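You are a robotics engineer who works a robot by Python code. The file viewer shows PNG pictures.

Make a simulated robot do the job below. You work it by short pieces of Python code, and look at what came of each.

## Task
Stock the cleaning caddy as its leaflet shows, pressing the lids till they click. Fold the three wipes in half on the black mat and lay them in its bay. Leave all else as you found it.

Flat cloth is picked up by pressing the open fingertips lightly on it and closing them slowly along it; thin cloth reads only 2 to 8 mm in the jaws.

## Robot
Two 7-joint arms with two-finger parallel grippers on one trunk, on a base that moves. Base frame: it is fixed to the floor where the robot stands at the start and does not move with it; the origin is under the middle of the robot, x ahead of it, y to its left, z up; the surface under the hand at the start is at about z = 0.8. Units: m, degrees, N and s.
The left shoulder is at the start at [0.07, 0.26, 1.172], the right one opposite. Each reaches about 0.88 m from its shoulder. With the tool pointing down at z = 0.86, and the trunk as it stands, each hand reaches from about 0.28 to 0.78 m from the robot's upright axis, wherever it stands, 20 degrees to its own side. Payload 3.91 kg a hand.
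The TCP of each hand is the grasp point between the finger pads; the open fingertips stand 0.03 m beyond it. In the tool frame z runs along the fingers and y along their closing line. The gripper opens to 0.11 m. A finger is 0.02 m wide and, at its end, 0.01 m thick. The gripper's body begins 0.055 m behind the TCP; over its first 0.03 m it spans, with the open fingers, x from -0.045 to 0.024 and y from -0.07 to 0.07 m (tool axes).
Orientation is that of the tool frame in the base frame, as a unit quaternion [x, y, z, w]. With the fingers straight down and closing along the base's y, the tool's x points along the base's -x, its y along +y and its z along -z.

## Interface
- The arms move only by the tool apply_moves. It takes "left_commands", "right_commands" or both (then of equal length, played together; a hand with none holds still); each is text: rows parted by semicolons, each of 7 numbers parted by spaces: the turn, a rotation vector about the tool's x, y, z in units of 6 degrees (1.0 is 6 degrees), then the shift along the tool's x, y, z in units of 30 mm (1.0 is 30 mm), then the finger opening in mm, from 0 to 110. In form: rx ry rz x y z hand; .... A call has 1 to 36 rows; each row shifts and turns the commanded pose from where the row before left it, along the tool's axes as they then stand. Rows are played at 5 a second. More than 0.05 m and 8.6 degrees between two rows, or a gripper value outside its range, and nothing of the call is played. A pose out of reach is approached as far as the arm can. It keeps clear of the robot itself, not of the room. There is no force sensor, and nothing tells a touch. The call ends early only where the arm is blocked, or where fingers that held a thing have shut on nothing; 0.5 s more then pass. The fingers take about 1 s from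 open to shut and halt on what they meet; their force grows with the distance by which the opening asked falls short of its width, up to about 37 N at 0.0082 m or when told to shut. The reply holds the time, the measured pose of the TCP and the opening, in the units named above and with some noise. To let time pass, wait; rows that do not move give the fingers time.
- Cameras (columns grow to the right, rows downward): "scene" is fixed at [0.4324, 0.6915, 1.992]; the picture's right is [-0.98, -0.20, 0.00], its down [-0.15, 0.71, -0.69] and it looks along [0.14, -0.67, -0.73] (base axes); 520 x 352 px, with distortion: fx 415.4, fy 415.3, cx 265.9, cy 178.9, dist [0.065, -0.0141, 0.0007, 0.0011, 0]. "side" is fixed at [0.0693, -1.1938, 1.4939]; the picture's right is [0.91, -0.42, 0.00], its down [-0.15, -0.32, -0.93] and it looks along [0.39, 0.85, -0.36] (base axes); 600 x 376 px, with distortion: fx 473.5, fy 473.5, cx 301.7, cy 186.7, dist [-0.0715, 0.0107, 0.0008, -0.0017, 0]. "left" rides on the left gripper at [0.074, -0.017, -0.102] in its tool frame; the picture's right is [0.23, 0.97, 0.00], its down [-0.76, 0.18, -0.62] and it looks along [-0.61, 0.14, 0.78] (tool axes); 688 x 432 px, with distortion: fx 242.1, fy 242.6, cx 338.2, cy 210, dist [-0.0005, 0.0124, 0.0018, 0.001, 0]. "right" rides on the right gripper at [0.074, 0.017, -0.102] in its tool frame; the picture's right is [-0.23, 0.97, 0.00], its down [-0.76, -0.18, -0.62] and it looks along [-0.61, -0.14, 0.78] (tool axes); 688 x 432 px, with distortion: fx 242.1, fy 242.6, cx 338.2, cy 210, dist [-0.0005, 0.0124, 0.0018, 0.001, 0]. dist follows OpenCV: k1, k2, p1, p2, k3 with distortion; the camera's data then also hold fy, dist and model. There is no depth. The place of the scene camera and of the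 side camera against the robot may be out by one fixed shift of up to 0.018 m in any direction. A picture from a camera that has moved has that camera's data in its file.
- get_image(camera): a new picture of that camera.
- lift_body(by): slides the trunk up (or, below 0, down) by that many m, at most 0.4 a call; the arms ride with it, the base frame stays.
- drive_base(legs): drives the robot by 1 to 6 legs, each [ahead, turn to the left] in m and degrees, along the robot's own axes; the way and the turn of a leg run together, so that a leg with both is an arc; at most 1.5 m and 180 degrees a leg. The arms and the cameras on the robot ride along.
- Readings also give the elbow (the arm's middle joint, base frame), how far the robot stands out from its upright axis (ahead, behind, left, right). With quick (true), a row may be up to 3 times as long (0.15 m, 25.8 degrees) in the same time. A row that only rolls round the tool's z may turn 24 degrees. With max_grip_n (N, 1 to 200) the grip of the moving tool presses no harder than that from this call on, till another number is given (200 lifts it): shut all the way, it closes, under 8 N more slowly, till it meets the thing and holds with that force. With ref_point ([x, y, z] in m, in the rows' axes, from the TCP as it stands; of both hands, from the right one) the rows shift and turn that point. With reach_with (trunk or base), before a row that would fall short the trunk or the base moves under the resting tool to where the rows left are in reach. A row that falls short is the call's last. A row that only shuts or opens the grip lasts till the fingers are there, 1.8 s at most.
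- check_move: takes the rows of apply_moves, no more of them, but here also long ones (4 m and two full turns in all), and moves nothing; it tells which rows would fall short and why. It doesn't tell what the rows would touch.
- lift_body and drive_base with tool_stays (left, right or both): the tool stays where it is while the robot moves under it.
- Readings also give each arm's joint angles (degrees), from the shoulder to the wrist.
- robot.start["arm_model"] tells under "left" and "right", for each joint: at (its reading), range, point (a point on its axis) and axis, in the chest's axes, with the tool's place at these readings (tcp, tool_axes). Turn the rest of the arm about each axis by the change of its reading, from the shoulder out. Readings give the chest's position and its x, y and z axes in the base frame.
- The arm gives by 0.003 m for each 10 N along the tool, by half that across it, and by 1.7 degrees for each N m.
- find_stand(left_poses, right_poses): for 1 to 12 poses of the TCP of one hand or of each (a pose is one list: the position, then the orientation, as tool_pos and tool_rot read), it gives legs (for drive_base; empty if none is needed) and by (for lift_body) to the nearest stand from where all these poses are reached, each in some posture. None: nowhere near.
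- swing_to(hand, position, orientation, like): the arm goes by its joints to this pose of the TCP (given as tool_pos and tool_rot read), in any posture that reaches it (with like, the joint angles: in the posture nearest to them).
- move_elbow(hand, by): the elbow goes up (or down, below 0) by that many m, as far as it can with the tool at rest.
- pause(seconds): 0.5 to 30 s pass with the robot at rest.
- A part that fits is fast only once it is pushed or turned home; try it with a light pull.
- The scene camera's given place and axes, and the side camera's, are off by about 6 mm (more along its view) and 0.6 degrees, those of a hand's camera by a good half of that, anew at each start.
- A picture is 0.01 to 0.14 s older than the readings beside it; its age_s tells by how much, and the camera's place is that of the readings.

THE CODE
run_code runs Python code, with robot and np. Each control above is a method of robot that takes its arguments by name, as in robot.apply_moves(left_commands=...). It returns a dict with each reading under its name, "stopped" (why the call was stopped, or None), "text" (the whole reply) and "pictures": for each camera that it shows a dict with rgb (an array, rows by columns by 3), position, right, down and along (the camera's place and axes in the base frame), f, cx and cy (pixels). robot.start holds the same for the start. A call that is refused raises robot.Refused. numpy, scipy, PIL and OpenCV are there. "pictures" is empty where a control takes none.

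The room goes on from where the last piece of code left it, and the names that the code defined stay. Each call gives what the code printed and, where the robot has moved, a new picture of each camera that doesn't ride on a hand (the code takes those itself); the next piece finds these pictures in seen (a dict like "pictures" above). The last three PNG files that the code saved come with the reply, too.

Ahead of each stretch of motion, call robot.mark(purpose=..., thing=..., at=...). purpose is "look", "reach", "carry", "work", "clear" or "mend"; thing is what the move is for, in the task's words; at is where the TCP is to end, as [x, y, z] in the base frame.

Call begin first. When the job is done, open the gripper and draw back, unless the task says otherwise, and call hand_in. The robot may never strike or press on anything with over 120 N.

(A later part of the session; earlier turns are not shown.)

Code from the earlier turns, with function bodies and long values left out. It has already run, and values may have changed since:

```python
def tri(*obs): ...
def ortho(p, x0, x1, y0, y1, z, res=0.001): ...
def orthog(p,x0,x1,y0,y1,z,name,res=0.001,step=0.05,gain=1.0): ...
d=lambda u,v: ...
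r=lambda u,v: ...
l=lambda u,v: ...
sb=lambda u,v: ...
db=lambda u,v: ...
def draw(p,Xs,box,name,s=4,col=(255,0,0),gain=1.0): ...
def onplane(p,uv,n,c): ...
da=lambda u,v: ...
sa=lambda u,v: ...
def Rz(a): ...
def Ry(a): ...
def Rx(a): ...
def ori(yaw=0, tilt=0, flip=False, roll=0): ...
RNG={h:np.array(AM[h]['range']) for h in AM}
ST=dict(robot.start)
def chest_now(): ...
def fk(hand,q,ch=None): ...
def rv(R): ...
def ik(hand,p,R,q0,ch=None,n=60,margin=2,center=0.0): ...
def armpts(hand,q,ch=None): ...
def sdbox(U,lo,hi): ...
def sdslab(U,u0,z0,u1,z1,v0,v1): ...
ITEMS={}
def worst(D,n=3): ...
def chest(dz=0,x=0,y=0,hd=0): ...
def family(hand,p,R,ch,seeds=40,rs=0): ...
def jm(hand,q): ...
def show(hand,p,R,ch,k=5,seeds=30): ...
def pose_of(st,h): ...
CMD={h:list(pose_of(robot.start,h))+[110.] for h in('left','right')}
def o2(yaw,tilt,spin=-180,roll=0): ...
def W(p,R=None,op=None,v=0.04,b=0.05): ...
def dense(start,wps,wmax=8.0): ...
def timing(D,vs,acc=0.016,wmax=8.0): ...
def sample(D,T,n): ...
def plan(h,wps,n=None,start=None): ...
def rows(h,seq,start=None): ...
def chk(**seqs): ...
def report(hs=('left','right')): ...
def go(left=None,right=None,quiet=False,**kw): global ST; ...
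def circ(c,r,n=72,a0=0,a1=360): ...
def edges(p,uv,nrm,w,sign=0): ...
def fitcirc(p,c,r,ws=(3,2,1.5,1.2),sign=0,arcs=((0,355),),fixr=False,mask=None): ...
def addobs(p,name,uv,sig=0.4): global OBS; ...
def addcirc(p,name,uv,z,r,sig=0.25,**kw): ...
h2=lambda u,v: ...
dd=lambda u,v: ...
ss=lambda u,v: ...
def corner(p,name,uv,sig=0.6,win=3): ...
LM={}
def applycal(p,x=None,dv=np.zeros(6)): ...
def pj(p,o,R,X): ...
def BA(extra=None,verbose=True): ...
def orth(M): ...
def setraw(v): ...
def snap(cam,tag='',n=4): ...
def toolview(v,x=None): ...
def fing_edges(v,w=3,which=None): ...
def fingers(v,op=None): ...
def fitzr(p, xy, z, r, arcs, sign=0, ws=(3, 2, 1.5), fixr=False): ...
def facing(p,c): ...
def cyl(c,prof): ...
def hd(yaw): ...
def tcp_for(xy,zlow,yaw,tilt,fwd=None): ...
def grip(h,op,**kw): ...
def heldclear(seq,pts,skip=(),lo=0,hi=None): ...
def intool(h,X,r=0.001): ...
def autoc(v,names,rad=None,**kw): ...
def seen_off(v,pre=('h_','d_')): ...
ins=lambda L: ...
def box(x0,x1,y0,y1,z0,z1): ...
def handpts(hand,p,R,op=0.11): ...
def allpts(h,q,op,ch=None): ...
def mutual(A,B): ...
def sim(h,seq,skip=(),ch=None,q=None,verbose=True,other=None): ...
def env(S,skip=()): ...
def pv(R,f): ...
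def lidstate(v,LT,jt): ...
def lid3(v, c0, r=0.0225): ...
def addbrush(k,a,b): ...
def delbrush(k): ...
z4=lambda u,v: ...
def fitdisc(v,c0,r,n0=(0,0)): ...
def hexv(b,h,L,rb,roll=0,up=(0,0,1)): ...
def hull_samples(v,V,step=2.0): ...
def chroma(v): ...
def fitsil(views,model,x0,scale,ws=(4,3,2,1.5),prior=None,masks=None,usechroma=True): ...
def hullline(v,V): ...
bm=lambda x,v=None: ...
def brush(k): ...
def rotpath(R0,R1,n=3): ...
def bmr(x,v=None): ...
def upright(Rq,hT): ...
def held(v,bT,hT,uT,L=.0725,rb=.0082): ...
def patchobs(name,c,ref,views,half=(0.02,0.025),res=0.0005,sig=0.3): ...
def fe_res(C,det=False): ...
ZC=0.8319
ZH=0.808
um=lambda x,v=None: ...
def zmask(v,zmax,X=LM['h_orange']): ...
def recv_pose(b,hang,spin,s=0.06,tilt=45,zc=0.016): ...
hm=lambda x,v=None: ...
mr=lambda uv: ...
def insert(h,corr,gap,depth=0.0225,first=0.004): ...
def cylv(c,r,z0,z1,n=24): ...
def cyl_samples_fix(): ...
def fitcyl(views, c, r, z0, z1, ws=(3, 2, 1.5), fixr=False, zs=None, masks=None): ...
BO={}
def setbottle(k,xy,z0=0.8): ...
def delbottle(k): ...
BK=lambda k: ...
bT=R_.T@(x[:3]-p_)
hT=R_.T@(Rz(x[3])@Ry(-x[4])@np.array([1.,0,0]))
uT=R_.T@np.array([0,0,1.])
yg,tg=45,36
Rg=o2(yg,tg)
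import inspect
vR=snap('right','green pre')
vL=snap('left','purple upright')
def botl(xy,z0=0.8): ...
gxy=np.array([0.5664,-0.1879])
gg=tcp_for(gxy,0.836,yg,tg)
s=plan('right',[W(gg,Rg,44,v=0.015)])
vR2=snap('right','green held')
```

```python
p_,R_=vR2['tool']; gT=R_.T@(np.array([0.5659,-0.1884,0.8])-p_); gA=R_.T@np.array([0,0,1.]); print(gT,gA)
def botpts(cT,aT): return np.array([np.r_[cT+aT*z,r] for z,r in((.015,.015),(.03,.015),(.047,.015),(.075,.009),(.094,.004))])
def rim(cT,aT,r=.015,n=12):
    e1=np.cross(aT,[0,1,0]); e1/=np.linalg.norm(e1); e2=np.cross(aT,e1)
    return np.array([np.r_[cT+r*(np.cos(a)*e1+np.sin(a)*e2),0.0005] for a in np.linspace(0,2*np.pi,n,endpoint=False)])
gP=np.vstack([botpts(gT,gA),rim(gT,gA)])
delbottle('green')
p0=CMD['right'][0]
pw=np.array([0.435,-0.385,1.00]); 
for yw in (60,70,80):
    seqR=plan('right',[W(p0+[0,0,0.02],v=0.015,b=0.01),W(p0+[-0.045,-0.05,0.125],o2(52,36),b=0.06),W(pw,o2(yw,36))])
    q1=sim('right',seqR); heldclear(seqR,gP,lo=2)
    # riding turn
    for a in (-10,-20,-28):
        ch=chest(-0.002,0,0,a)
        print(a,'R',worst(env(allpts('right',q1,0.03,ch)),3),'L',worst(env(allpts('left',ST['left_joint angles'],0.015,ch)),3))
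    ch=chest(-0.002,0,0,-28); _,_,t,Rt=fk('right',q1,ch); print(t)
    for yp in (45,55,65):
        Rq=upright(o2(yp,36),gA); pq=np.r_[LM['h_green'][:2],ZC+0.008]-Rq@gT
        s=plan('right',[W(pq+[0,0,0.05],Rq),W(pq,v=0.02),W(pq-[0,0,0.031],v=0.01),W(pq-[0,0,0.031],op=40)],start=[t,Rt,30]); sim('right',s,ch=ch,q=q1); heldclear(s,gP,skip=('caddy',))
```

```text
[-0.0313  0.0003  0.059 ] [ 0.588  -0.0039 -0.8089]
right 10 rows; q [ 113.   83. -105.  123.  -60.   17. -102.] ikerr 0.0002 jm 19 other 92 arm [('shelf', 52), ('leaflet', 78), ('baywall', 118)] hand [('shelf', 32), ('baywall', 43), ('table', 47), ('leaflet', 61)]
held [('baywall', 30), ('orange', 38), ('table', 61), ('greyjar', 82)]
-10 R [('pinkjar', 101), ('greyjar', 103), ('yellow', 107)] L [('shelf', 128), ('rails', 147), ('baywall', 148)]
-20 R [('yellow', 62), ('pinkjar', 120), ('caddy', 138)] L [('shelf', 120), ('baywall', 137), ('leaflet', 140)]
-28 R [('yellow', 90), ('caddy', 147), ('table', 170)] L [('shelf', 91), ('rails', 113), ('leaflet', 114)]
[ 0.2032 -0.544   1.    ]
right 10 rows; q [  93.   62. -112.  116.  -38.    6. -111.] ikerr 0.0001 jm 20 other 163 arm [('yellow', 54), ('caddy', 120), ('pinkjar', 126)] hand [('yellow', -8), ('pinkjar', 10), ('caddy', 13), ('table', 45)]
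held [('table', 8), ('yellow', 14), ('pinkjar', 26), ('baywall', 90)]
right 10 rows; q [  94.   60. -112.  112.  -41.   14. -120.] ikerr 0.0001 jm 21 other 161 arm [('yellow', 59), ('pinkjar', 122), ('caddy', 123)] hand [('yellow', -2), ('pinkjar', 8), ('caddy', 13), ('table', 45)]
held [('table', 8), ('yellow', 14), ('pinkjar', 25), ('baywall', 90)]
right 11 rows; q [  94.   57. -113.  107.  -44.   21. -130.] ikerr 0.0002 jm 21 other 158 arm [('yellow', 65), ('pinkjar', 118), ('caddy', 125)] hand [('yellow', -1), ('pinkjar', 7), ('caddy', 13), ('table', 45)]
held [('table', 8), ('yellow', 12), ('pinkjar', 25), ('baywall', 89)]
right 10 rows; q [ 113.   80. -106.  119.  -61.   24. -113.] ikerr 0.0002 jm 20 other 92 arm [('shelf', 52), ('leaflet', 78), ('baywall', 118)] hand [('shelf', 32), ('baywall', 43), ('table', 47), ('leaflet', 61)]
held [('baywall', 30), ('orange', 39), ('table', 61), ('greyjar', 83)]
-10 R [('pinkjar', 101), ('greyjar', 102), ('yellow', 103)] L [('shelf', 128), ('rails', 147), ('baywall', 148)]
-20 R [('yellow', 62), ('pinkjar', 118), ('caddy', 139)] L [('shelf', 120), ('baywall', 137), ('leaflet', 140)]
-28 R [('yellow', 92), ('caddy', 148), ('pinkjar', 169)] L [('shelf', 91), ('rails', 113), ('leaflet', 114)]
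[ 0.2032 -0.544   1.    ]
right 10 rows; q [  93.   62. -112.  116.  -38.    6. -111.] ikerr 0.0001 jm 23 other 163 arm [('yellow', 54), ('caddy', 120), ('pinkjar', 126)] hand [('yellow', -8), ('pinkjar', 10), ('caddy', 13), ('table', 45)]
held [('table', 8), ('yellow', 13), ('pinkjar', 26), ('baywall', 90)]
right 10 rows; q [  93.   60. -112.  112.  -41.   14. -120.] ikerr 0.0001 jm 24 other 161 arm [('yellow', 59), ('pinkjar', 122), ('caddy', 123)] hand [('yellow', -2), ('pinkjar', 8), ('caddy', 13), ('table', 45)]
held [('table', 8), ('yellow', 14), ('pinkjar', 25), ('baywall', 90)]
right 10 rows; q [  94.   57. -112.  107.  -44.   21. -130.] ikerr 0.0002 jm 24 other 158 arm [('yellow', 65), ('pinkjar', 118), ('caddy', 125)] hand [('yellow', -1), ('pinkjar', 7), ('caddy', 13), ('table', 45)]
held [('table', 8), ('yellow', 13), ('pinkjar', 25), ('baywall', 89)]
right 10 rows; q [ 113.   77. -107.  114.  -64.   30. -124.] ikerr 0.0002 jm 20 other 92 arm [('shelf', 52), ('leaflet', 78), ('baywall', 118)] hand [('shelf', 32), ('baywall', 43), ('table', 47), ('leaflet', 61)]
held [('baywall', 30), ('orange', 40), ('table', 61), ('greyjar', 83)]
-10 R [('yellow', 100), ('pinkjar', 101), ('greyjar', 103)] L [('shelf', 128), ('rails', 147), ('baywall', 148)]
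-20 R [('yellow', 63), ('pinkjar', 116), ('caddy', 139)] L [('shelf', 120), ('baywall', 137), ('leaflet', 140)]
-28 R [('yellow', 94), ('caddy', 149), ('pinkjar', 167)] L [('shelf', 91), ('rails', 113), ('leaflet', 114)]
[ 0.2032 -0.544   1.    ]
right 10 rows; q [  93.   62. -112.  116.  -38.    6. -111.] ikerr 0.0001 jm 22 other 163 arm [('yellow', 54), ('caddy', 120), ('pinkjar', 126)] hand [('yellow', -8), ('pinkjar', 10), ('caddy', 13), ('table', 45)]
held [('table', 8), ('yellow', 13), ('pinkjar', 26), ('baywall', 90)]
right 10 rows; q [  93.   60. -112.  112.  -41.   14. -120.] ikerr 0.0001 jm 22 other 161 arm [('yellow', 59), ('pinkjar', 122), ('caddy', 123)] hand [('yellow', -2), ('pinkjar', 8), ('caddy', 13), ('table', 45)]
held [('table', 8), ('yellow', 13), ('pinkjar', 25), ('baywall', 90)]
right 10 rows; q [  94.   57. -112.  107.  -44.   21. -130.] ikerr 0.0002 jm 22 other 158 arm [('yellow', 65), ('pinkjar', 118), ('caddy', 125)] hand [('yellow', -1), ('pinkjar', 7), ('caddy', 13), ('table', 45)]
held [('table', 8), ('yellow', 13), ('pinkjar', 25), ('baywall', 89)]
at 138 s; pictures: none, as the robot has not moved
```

```python
ch=chest(-0.002,0,0,-28)
for yp in (60,70,80,90,100,110):
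  for op in (30,36):
    Rq=upright(o2(yp,36),gA); pq=np.r_[LM['h_green'][:2],ZH]-Rq@gT
    b=handpts('right',pq,Rq,op/1000); d=np.hypot(b[:,0]-ITEMS['yellow'][0],b[:,1]-ITEMS['yellow'][1])-.009; dz=b[:,2]-.915
    D=np.hypot(np.maximum(d,0),np.maximum(dz,0))+np.minimum(np.maximum(d,dz),0)-b[:,3]; i=D.argmin()
    print(yp,op,worst(env(b),3),((b[i,:3]-pq)@Rq).round(4),b[i].round(3))
```

```text
60 30 [('yellow', 2), ('pinkjar', 12), ('caddy', 12)] [ 0.009 -0.03  -0.025] [ 0.262 -0.457  0.9    0.001]
60 36 [('yellow', -1), ('pinkjar', 9), ('caddy', 12)] [ 0.009 -0.033 -0.025] [ 0.26  -0.455  0.9    0.001]
70 30 [('yellow', 6), ('caddy', 12), ('pinkjar', 13)] [ 0.009 -0.03  -0.025] [ 0.263 -0.463  0.9    0.001]
70 36 [('yellow', 3), ('pinkjar', 10), ('caddy', 12)] [ 0.009 -0.033 -0.025] [ 0.26  -0.462  0.9    0.001]
80 30 [('yellow', 7), ('caddy', 12), ('pinkjar', 14)] [ 0.009 -0.029  0.003] [ 0.268 -0.452  0.877  0.001]
80 36 [('yellow', 4), ('pinkjar', 11), ('caddy', 12)] [ 0.009 -0.032  0.003] [ 0.265 -0.452  0.877  0.001]
90 30 [('yellow', 8), ('caddy', 12), ('pinkjar', 13)] [ 0.009 -0.029  0.003] [ 0.268 -0.457  0.877  0.001]
90 36 [('yellow', 5), ('pinkjar', 10), ('caddy', 12)] [ 0.009 -0.032  0.003] [ 0.265 -0.457  0.877  0.001]
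100 30 [('pinkjar', 10), ('yellow', 10), ('caddy', 12)] [ 0.009 -0.029  0.003] [ 0.268 -0.462  0.877  0.001]
100 36 [('pinkjar', 7), ('yellow', 7), ('caddy', 12)] [ 0.009 -0.028  0.015] [ 0.268 -0.455  0.867  0.001]
110 30 [('pinkjar', 8), ('yellow', 8), ('caddy', 12)] [ 0.009 -0.024  0.029] [ 0.269 -0.451  0.856  0.001]
110 36 [('pinkjar', 5), ('yellow', 5), ('caddy', 12)] [ 0.009 -0.027  0.029] [ 0.266 -0.452  0.856  0.001]
at 138 s; pictures: none, as the robot has not moved
```

```python
print(RNG['right'])
for yw,pw in ((80,np.array([0.435,-0.385,1.00])),(90,np.array([0.45,-0.36,1.00]))):
    seqR=plan('right',[W(p0+[0,0,0.02],v=0.015,b=0.01),W(p0+[-0.045,-0.05,0.125],o2(52,36),b=0.06),W(pw,o2(yw,36))])
    q1=sim('right',seqR); heldclear(seqR,gP,lo=2)
    for a in (-28,-24):
      ch=chest(-0.002,0,0,a); _,_,t,Rt=fk('right',q1,ch); print(a,t)
      for yp in (75,85,95):
        Rq=upright(o2(yp,36),gA); pq=np.r_[LM['h_green'][:2],ZC+0.008]-Rq@gT
        s=plan('right',[W(pq+[0,0,0.05],Rq),W(pq,v=0.02),W(pq-[0,0,0.031],v=0.01),W(pq-[0,0,0.031],op=36)],start=[t,Rt,30]); print(yp,end=' ');sim('right',s,ch=ch,q=q1)
```

```text
[[ -66.  170.]
 [ -23.  147.]
 [-147.  147.]
 [   2.  144.]
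 [ -84.   84.]
 [-115.  115.]
 [-172.  172.]]
right 10 rows; q [ 113.   77. -107.  114.  -64.   30. -124.] ikerr 0.0002 jm 20 other 92 arm [('shelf', 52), ('leaflet', 78), ('baywall', 118)] hand [('shelf', 32), ('baywall', 43), ('table', 47), ('leaflet', 61)]
held [('baywall', 30), ('orange', 40), ('table', 61), ('greyjar', 83)]
-28 [ 0.2032 -0.544   1.    ]
75 right 10 rows; q [  95.   54. -113.  102.  -48.   28. -140.] ikerr 0.0002 jm 21 other 154 arm [('yellow', 71), ('pinkjar', 113), ('caddy', 126)] hand [('yellow', 5), ('pinkjar', 11), ('caddy', 13), ('table', 45)]
85 right 11 rows; q [  96.   49. -115.   98.  -53.   34. -150.] ikerr 0.0002 jm 21 other 151 arm [('yellow', 77), ('pinkjar', 107), ('caddy', 127)] hand [('yellow', 4), ('pinkjar', 12), ('caddy', 13), ('table', 45)]
95 right 12 rows; q [  97.   45. -117.   93.  -57.   38. -161.] ikerr 0.0002 jm 11 other 147 arm [('yellow', 82), ('pinkjar', 102), ('caddy', 126)] hand [('yellow', 6), ('pinkjar', 8), ('caddy', 13), ('table', 45)]
-24 [ 0.2407 -0.5285  1.    ]
75 right 9 rows; q [  95.   60. -114.  106.  -49.   26. -139.] ikerr 0.0001 jm 21 other 186 arm [('yellow', 71), ('pinkjar', 113), ('caddy', 126)] hand [('yellow', 5), ('pinkjar', 11), ('caddy', 13), ('table', 45)]
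85 right 10 rows; q [  96.   56. -115.  101.  -53.   32. -150.] ikerr 0.0001 jm 21 other 183 arm [('yellow', 77), ('pinkjar', 107), ('caddy', 127)] hand [('yellow', 4), ('pinkjar', 12), ('caddy', 13), ('table', 45)]
95 right 12 rows; q [  97.   52. -117.   97.  -57.   36. -160.] ikerr 0.0002 jm 12 other 179 arm [('yellow', 82), ('pinkjar', 102), ('caddy', 126)] hand [('yellow', 6), ('pinkjar', 8), ('caddy', 13), ('table', 45)]
right 11 rows; q [ 113.   70. -109.  110.  -63.   34. -131.] ikerr 0.0001 jm 21 other 92 arm [('shelf', 52), ('leaflet', 78), ('rails', 94)] hand [('shelf', 32), ('baywall', 43), ('table', 47), ('leaflet', 59)]
held [('baywall', 27), ('orange', 51), ('table', 58), ('greyjar', 102)]
-28 [ 0.2282 -0.529   1.    ]
75 right 9 rows; q [  95.   54. -113.  102.  -48.   28. -140.] ikerr 0.0002 jm 22 other 154 arm [('yellow', 71), ('pinkjar', 113), ('caddy', 126)] hand [('yellow', 5), ('pinkjar', 11), ('caddy', 13), ('table', 45)]
85 right 10 rows; q [  96.   49. -115.   98.  -52.   34. -150.] ikerr 0.0002 jm 22 other 151 arm [('yellow', 77), ('pinkjar', 107), ('caddy', 127)] hand [('yellow', 4), ('pinkjar', 12), ('caddy', 13), ('table', 45)]
95 right 11 rows; q [  97.   45. -118.   93.  -56.   39. -161.] ikerr 0.0002 jm 11 other 147 arm [('yellow', 82), ('pinkjar', 102), ('caddy', 126)] hand [('yellow', 6), ('pinkjar', 8), ('caddy', 13), ('table', 45)]
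-24 [ 0.2645 -0.5118  1.    ]
75 right 9 rows; q [  96.   60. -114.  106.  -48.   26. -139.] ikerr 0.0002 jm 22 other 186 arm [('yellow', 71), ('pinkjar', 113), ('caddy', 126)] hand [('yellow', 5), ('pinkjar', 11), ('caddy', 13), ('table', 45)]
85 right 9 rows; q [  97.   56. -115.  101.  -53.   32. -150.] ikerr 0.0002 jm 21 other 183 arm [('yellow', 77), ('pinkjar', 107), ('caddy', 127)] hand [('yellow', 4), ('pinkjar', 12), ('caddy', 13), ('table', 45)]
95 right 10 rows; q [  98.   51. -117.   97.  -57.   37. -160.] ikerr 0.0002 jm 12 other 179 arm [('yellow', 82), ('pinkjar', 102), ('caddy', 126)] hand [('yellow', 6), ('pinkjar', 8), ('caddy', 13), ('table', 45)]
at 138 s; pictures: none, as the robot has not moved
```

```python
pw=np.array([0.445,-0.375,1.00])
seqR=plan('right',[W(p0+[0,0,0.02],v=0.015,b=0.01),W(p0+[-0.045,-0.05,0.125],o2(52,36),b=0.06),W(pw,o2(90,36))])
q1=sim('right',seqR); heldclear(seqR,gP,lo=2)
robot.mark(purpose='carry',thing='green bottle',at=pw.tolist())
go(right=seqR)
vR3=snap('right','green carried'); vL3=snap('left','before turn')
def heldbot(v,cT,aT):
    p_,R_=v['tool']; out=[]
    for z,r in((0,.015),(.062,.015),(.084,.009),(.098,.002)):
        P=rim(cT+aT*z,aT,r,48)[:,:3]; P=np.vstack([P,P[:1]]); out.append(P@R_.T+p_)
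    return out
def marks(v): return [circ(LM[k],{'h_white':.0229,'h_grey':.0229,'h_pink':.0229,'h_green':.016,'h_red':.016,'h_blue':.016}.get(k,.009 if k[0]=='h' else .0057)) for k in LM if k[:2] in('h_','d_')]
draw(vR3,heldbot(vR3,gT,gA)+marks(vR3),(0,0,688,432),'a.png',2,gain=1.3)
print(ST['stands out'])
```

```text
right 11 rows; q [ 113.   72. -110.  109.  -65.   35. -134.] ikerr 0.0002 jm 19 other 92 arm [('shelf', 52), ('leaflet', 78), ('rails', 96)] hand [('shelf', 33), ('baywall', 43), ('table', 47), ('leaflet', 59)]
held [('baywall', 27), ('orange', 42), ('table', 58), ('greyjar', 90)]
right pos [ 0.4442 -0.3758  1.0003] err mm [-0.8 -0.8  0.3] deg [ 0.15  0.1  -0.05] open 0.0287 q [111.6, 72.2, -107.4, 109.3, -66.0, 35.0, -134.5] armclear [('shelf', 68), ('leaflet', 88)]
t 140.4 chest [-0.0, -0.0005, 1.1714] base [0.0, 0.0015, -0.0] stopped None
[0.51, 0.28, 0.4, 0.68]
at 140 s; pictures: scene, side, a.png
```

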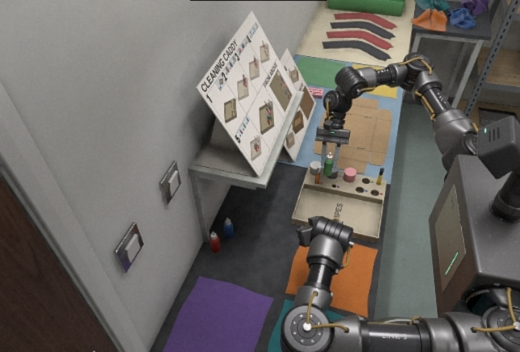

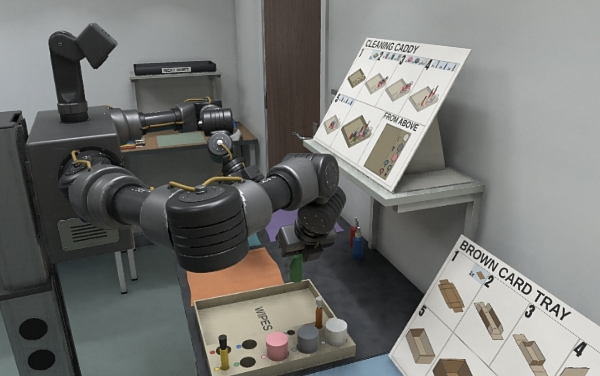

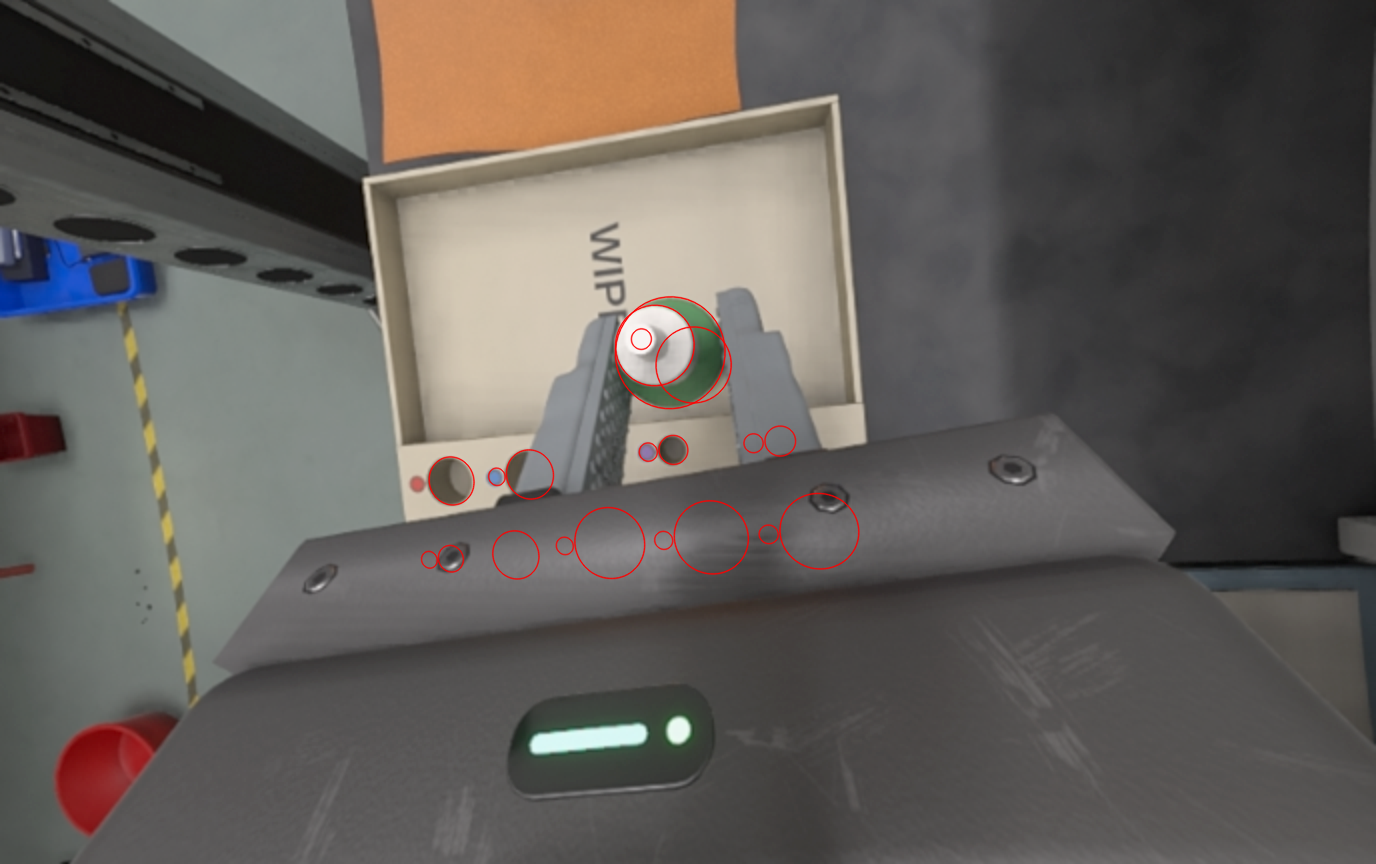

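```python
vs=snap('scene','pre turn'); vd=snap('side','pre turn')
arc=[np.array([Rz(a)@np.array(ST['right_elbow'])*np.array([1,1,0])*1.12+[0,0,z] for a in np.linspace(0,-35,12)]) for z in (0,0.8,1.15)]
draw(vs,arc,(260,0,520,352),'a.png',4,gain=1.3)
draw(vd,arc,(0,0,400,376),'b.png',2.5,gain=1.3)
print(ST['right_elbow'])
```

```text
[0.207, -0.611, 1.216]
at 140 s; pictures: a.png, b.png
```

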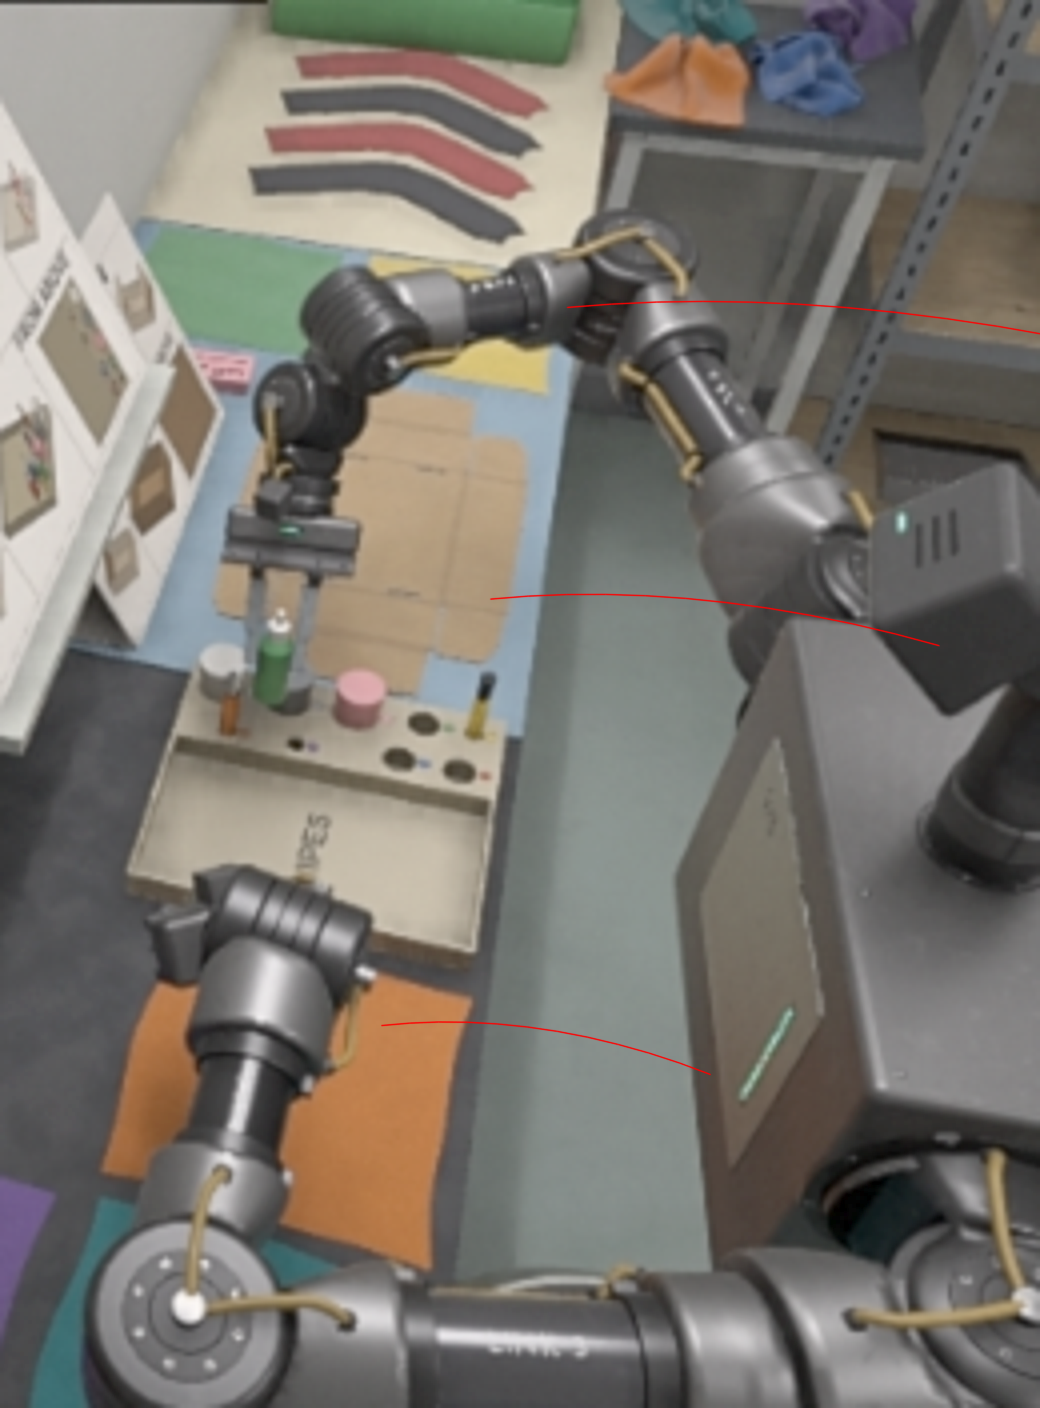

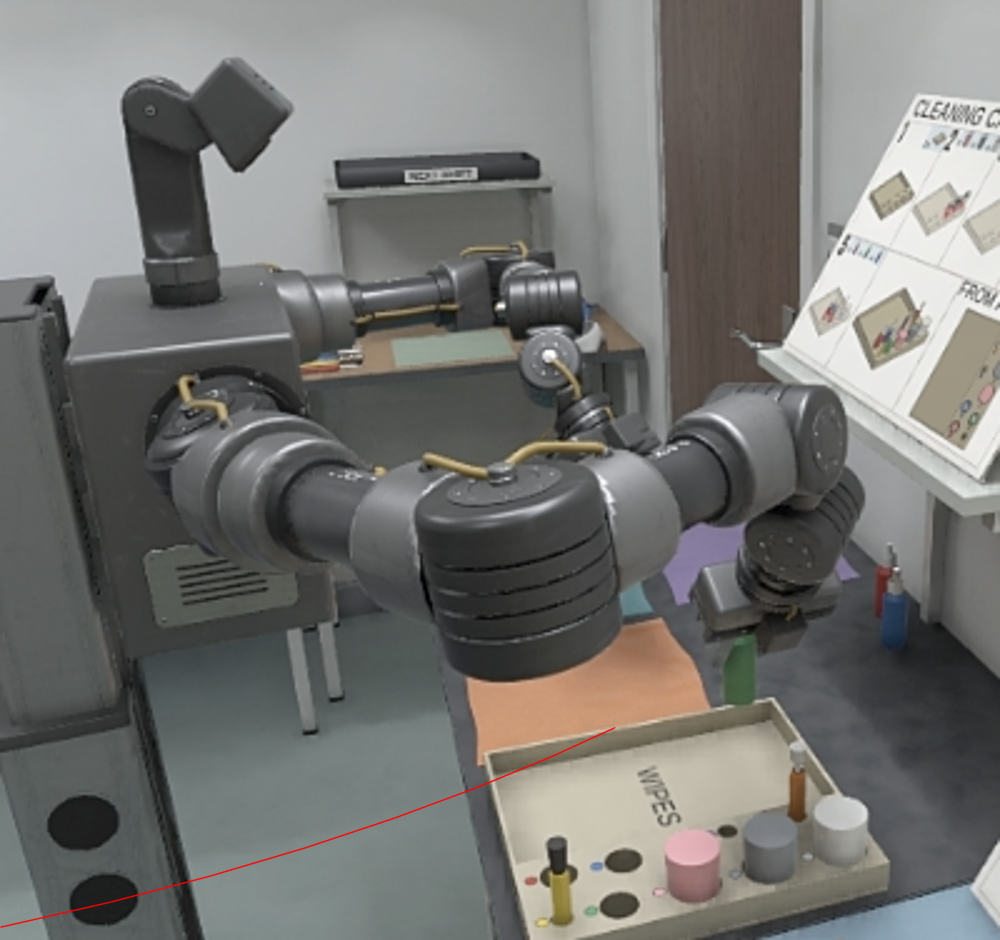

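```python
def base(legs=None,lift=None,**kw):
    global ST
    c0=(np.array(ST['chest position']),np.array(ST['chest axes']))
    res=robot.drive_base(legs=legs,**kw) if legs is not None else robot.lift_body(by=lift,**kw)
    ST={**ST,**res}; print(res['text'][:300])
    for h in CMD: CMD[h][:2]=pose_of(ST,h)
    report()
robot.mark(purpose='carry',thing='purple brush',at=(Rz(-28)@CMD['left'][0]).tolist())
base([[0,-28]])
print(ST['chest axes'])
vL4=snap('left','after turn'); vR4=snap('right','after turn')
draw(vL4,held(vL4,bT,hT,uT,.072)+marks(vL4),(0,0,688,432),'a.png',2,gain=1.3)
draw(vR4,heldbot(vR4,gT,gA)+marks(vR4),(0,0,688,432),'b.png',2,gain=1.3)
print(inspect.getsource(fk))
```

```text
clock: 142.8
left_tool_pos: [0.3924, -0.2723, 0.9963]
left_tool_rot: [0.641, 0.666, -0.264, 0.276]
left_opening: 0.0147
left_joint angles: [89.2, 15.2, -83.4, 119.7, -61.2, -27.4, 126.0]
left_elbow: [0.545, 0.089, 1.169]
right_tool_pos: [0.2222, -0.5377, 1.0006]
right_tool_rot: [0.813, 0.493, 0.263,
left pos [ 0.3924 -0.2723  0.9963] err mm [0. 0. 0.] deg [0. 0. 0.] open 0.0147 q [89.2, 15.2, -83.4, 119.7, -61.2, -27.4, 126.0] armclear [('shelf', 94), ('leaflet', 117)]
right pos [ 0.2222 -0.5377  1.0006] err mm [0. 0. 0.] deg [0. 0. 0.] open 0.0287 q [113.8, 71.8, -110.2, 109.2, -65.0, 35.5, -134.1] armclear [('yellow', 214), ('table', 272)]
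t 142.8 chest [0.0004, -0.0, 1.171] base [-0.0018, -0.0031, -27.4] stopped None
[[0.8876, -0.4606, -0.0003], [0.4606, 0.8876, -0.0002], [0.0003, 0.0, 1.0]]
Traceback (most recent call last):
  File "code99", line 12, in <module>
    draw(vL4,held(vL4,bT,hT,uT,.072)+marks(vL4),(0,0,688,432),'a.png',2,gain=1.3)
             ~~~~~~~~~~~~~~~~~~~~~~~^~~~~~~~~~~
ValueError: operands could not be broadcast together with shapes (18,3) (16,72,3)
at 143 s; pictures: scene, side
```

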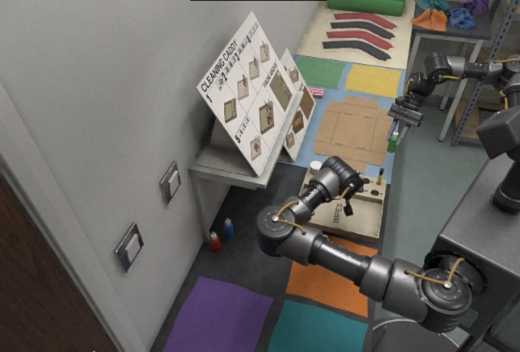

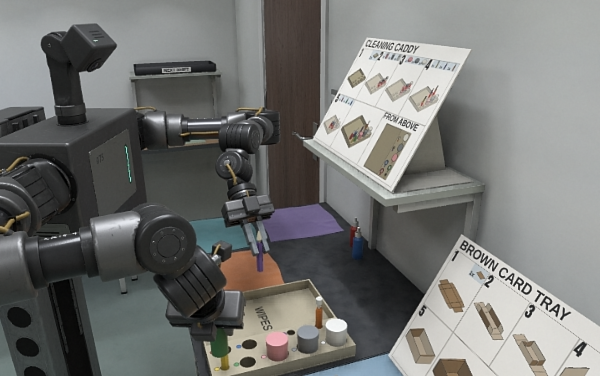

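```python
draw(vL4,list(held(vL4,bT,hT,uT,.072))+marks(vL4),(0,0,688,432),'a.png',2,gain=1.3)
draw(vR4,heldbot(vR4,gT,gA)+marks(vR4),(0,0,688,432),'b.png',2,gain=1.3)
for h in CMD:
    print(h,fk(h,ST[h+'_joint angles'])[2],ST[h+'_tool_pos'])
```

```text
left [ 0.3926 -0.2722  0.9963] [0.3924, -0.2723, 0.9963]
right [ 0.2223 -0.5377  1.001 ] [0.2222, -0.5377, 1.0006]
at 143 s; pictures: a.png, b.png
```

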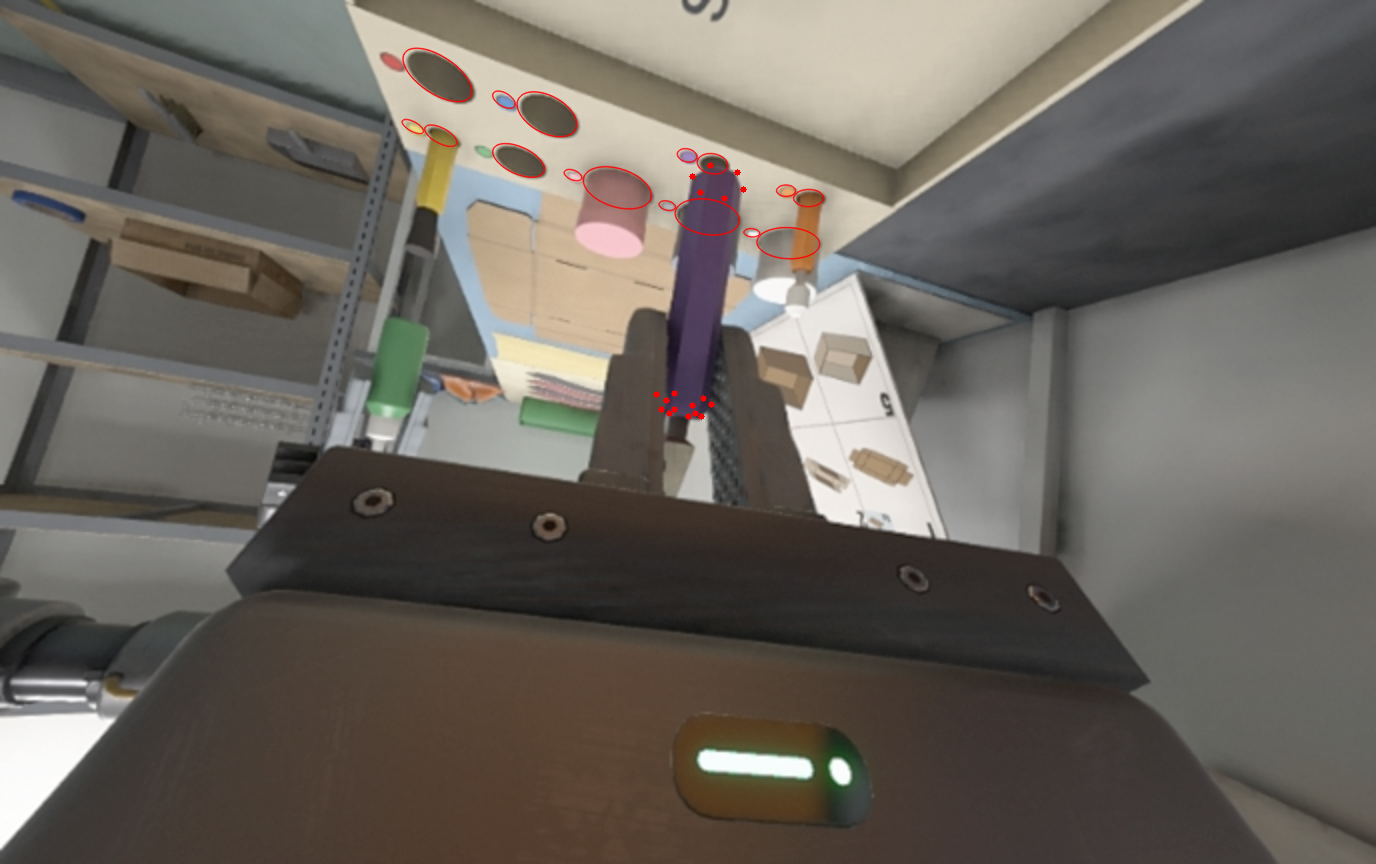

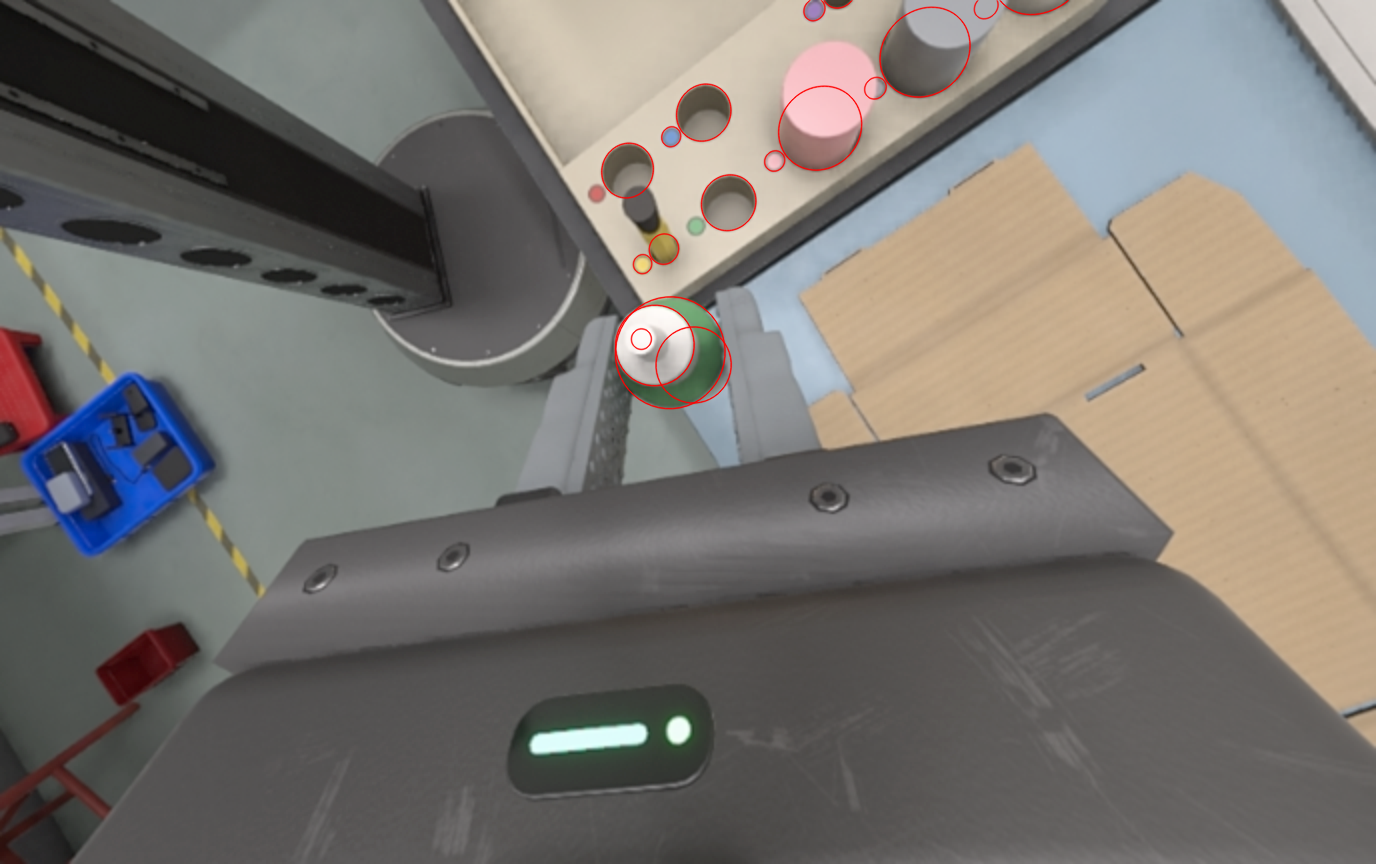

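```python
Rq=upright(o2(-82,45,0),hT); pq=np.r_[LM['h_purple'][:2],ZC+0.008]-Rq@bT
s=plan('left',[W(pq+[0,0.004,0.03],Rq,b=0.02),W(pq,v=0.012)])
q=sim('left',s); 
s2=plan('left',[W(pq-[0,0,0.031],v=0.01),W(pq-[0,0,0.031],op=34)],start=s[-1]); sim('left',s2,q=q); chk(left=s)
robot.mark(purpose='carry',thing='purple brush',at=(pq-[0,0,0.031]).tolist())
go(left=s)
v=snap('left','purple above'); vr=snap('right','purple above')
draw(v,list(held(v,bT,hT,uT,.072))+marks(v),(244,20,474,240),'a.png',5,gain=1.3)
p_,R_=v['tool']; print('butt',p_+R_@bT-np.r_[LM['h_purple'][:2],ZC],'axis',R_@hT)
```

```text
left 7 rows; q [ 80.   0. -89.  89. -47. -31. 108.] ikerr 0.0002 jm 23 other 178 arm [('shelf', 59), ('rails', 83), ('leaflet', 83)] hand [('greyjar', 33), ('pinkjar', 42), ('orange', 43), ('caddy', 50)]
left 4 rows; q [ 77.   0. -92.  87. -43. -32. 104.] ikerr 0.0001 jm 23 other 179 arm [('shelf', 62), ('rails', 85), ('leaflet', 89)] hand [('pinkjar', 18), ('greyjar', 19), ('caddy', 19), ('orange', 27)]
left every row is in reach
left pos [ 0.4109 -0.3973  0.91  ] err mm [ 0.1 -0.6 -0.2] deg [ 0.12 -0.05 -0.02] open 0.0147 q [79.7, 0.2, -89.3, 89.0, -47.4, -31.3, 107.9] armclear [('shelf', 61), ('rails', 84)]
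t 144.6 chest [0.0001, -0.0006, 1.1714] base [-0.0018, -0.0031, -27.4] stopped None
butt [ 0.0001 -0.0005  0.0078] axis [-0.001  -0.0014  1.    ]
at 145 s; pictures: scene, side, a.png
```

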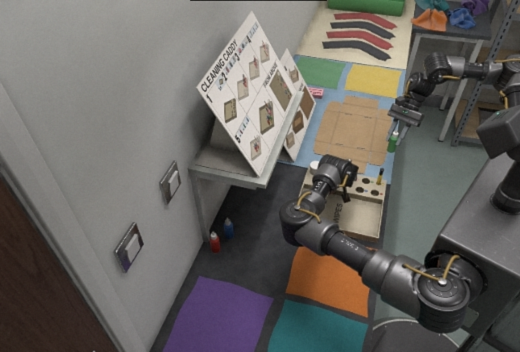

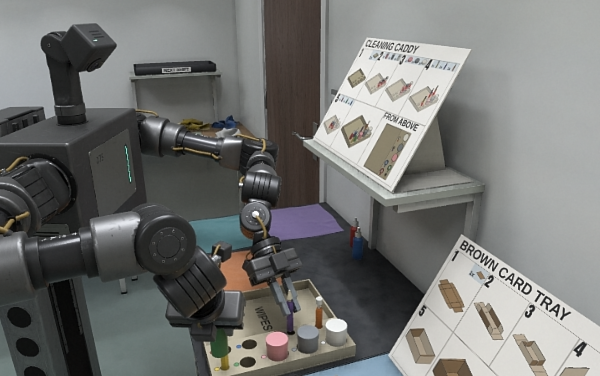

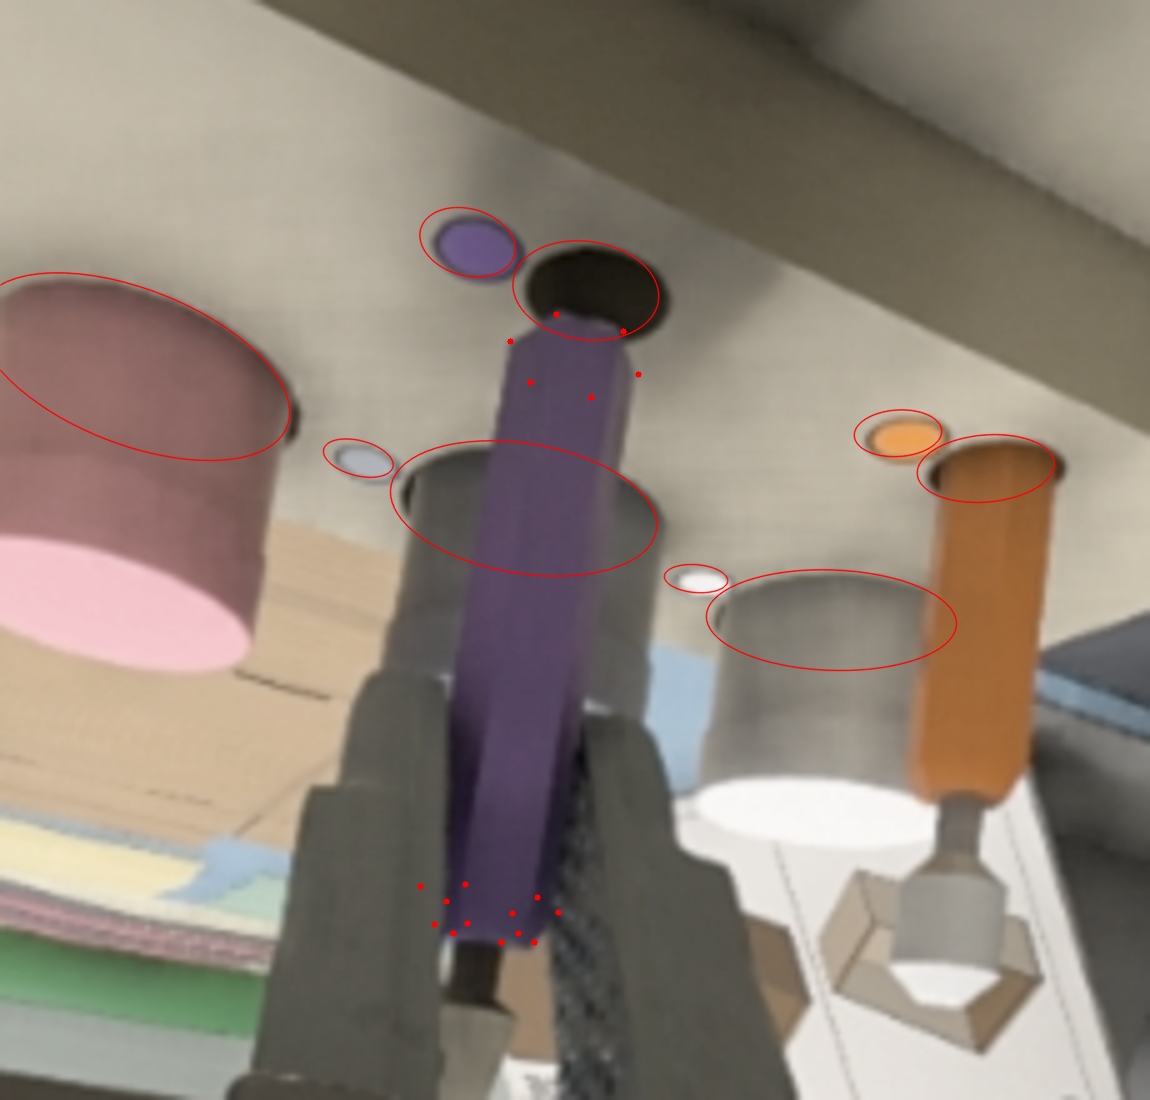

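```python
autoc(v,['h_purple'],arcs=((-20,200),)); autoc(v,['d_purple','d_orange'],ws=(3,2,1.5)); autoc(v,['h_blue','h_red'])
print(seen_off(v))
autoc(vL4,['h_blue','h_red','h_green']); print(seen_off(vL4))
autoc(vR4,['h_blue','h_green']); print(seen_off(vR4))
print(v['position'],v['tool'][0],ST['left_tool_pos'],CMD['left'][0])
```

```text
purple above left h_purple [ 0.4147 -0.408   0.8314] r 0.0090 e 0.05 44
purple above left d_purple [ 0.3989 -0.4068  0.8317] r 0.0057 e 0.11 71
purple above left d_orange [ 0.464  -0.4129  0.8318] r 0.0058 e 0.17 64
purple above left h_blue [ 0.3193 -0.407   0.8316] r 0.0160 e 0.09 44
purple above left h_red [ 0.2628 -0.4016  0.8316] r 0.0160 e 9.00 0
offs [[1.7, -0.2], [1.6, -0.5], [2.0, -0.5], [1.7, -0.2], [0.0, -0.0]]
[ 0.0014 -0.0003  0.    ]
after turn left h_blue [ 0.319  -0.4076  0.8316] r 0.0158 e 0.05 71
after turn left h_red [ 0.2644 -0.4026  0.8316] r 0.0159 e 0.06 71
after turn left h_green [ 0.2983 -0.4581  0.8316] r 0.0157 e 0.07 71
offs [[1.4, -0.8], [1.5, -0.9], [1.6, -1.1]]
[ 0.0015 -0.001   0.    ]
after turn right h_blue [ 0.3173 -0.4072  0.8316] r 0.0159 e 0.05 71
after turn right h_green [ 0.2966 -0.4574  0.8316] r 0.0159 e 0.06 71
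offs [[-0.3, -0.4], [-0.2, -0.3]]
[-0.0003 -0.0004  0.    ]
[ 0.3728 -0.2759  0.9307] [ 0.4109 -0.3973  0.91  ] [0.4109, -0.3973, 0.91] [ 0.4108 -0.3967  0.9102]
(views, model, x0, scale, ws=(4, 3, 2, 1.5), prior=None, masks=None, usechroma=True)
at 145 s; pictures: none, as the robot has not moved
```

```python
ok=insert('left',[0.0016,0.0002],0.0078)
v=snap('left','purple in')
OFFL=np.array([0.0017,-0.0003,0])
draw(v,list(held(v,bT,hT,uT,.072))+[m+OFFL for m in marks(v)],(244,20,474,240),'a.png',5,gain=1.3)
p_,R_=v['tool']; print(ok,'butt',p_+R_@bT-np.r_[LM['h_purple'][:2],ZH])
```

```text
left pos [ 0.4119 -0.3962  0.8984] err mm [-0.5  0.3 -0. ] deg [ 0.19  0.03 -0.05] open 0.0147 q [78.5, 0.5, -90.0, 88.5, -45.8, -31.6, 106.2] armclear [('shelf', 63), ('rails', 85)]
t 145.5 chest [0.0001, -0.0004, 1.1714] base [-0.0018, -0.0031, -27.4] stopped None
left pos [ 0.412  -0.3961  0.88  ] err mm [-0.4  0.4  0.1] deg [ 0.09 -0.08 -0.09] open 0.0147 q [76.5, 0.6, -91.1, 87.5, -43.3, -32.2, 103.7] armclear [('shelf', 67), ('rails', 88)]
t 146.6 chest [0.0001, -0.0004, 1.1714] base [-0.0018, -0.0031, -27.4] stopped None
True butt [0.0013 0.0007 0.0017]
at 147 s; pictures: scene, side, a.png
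```

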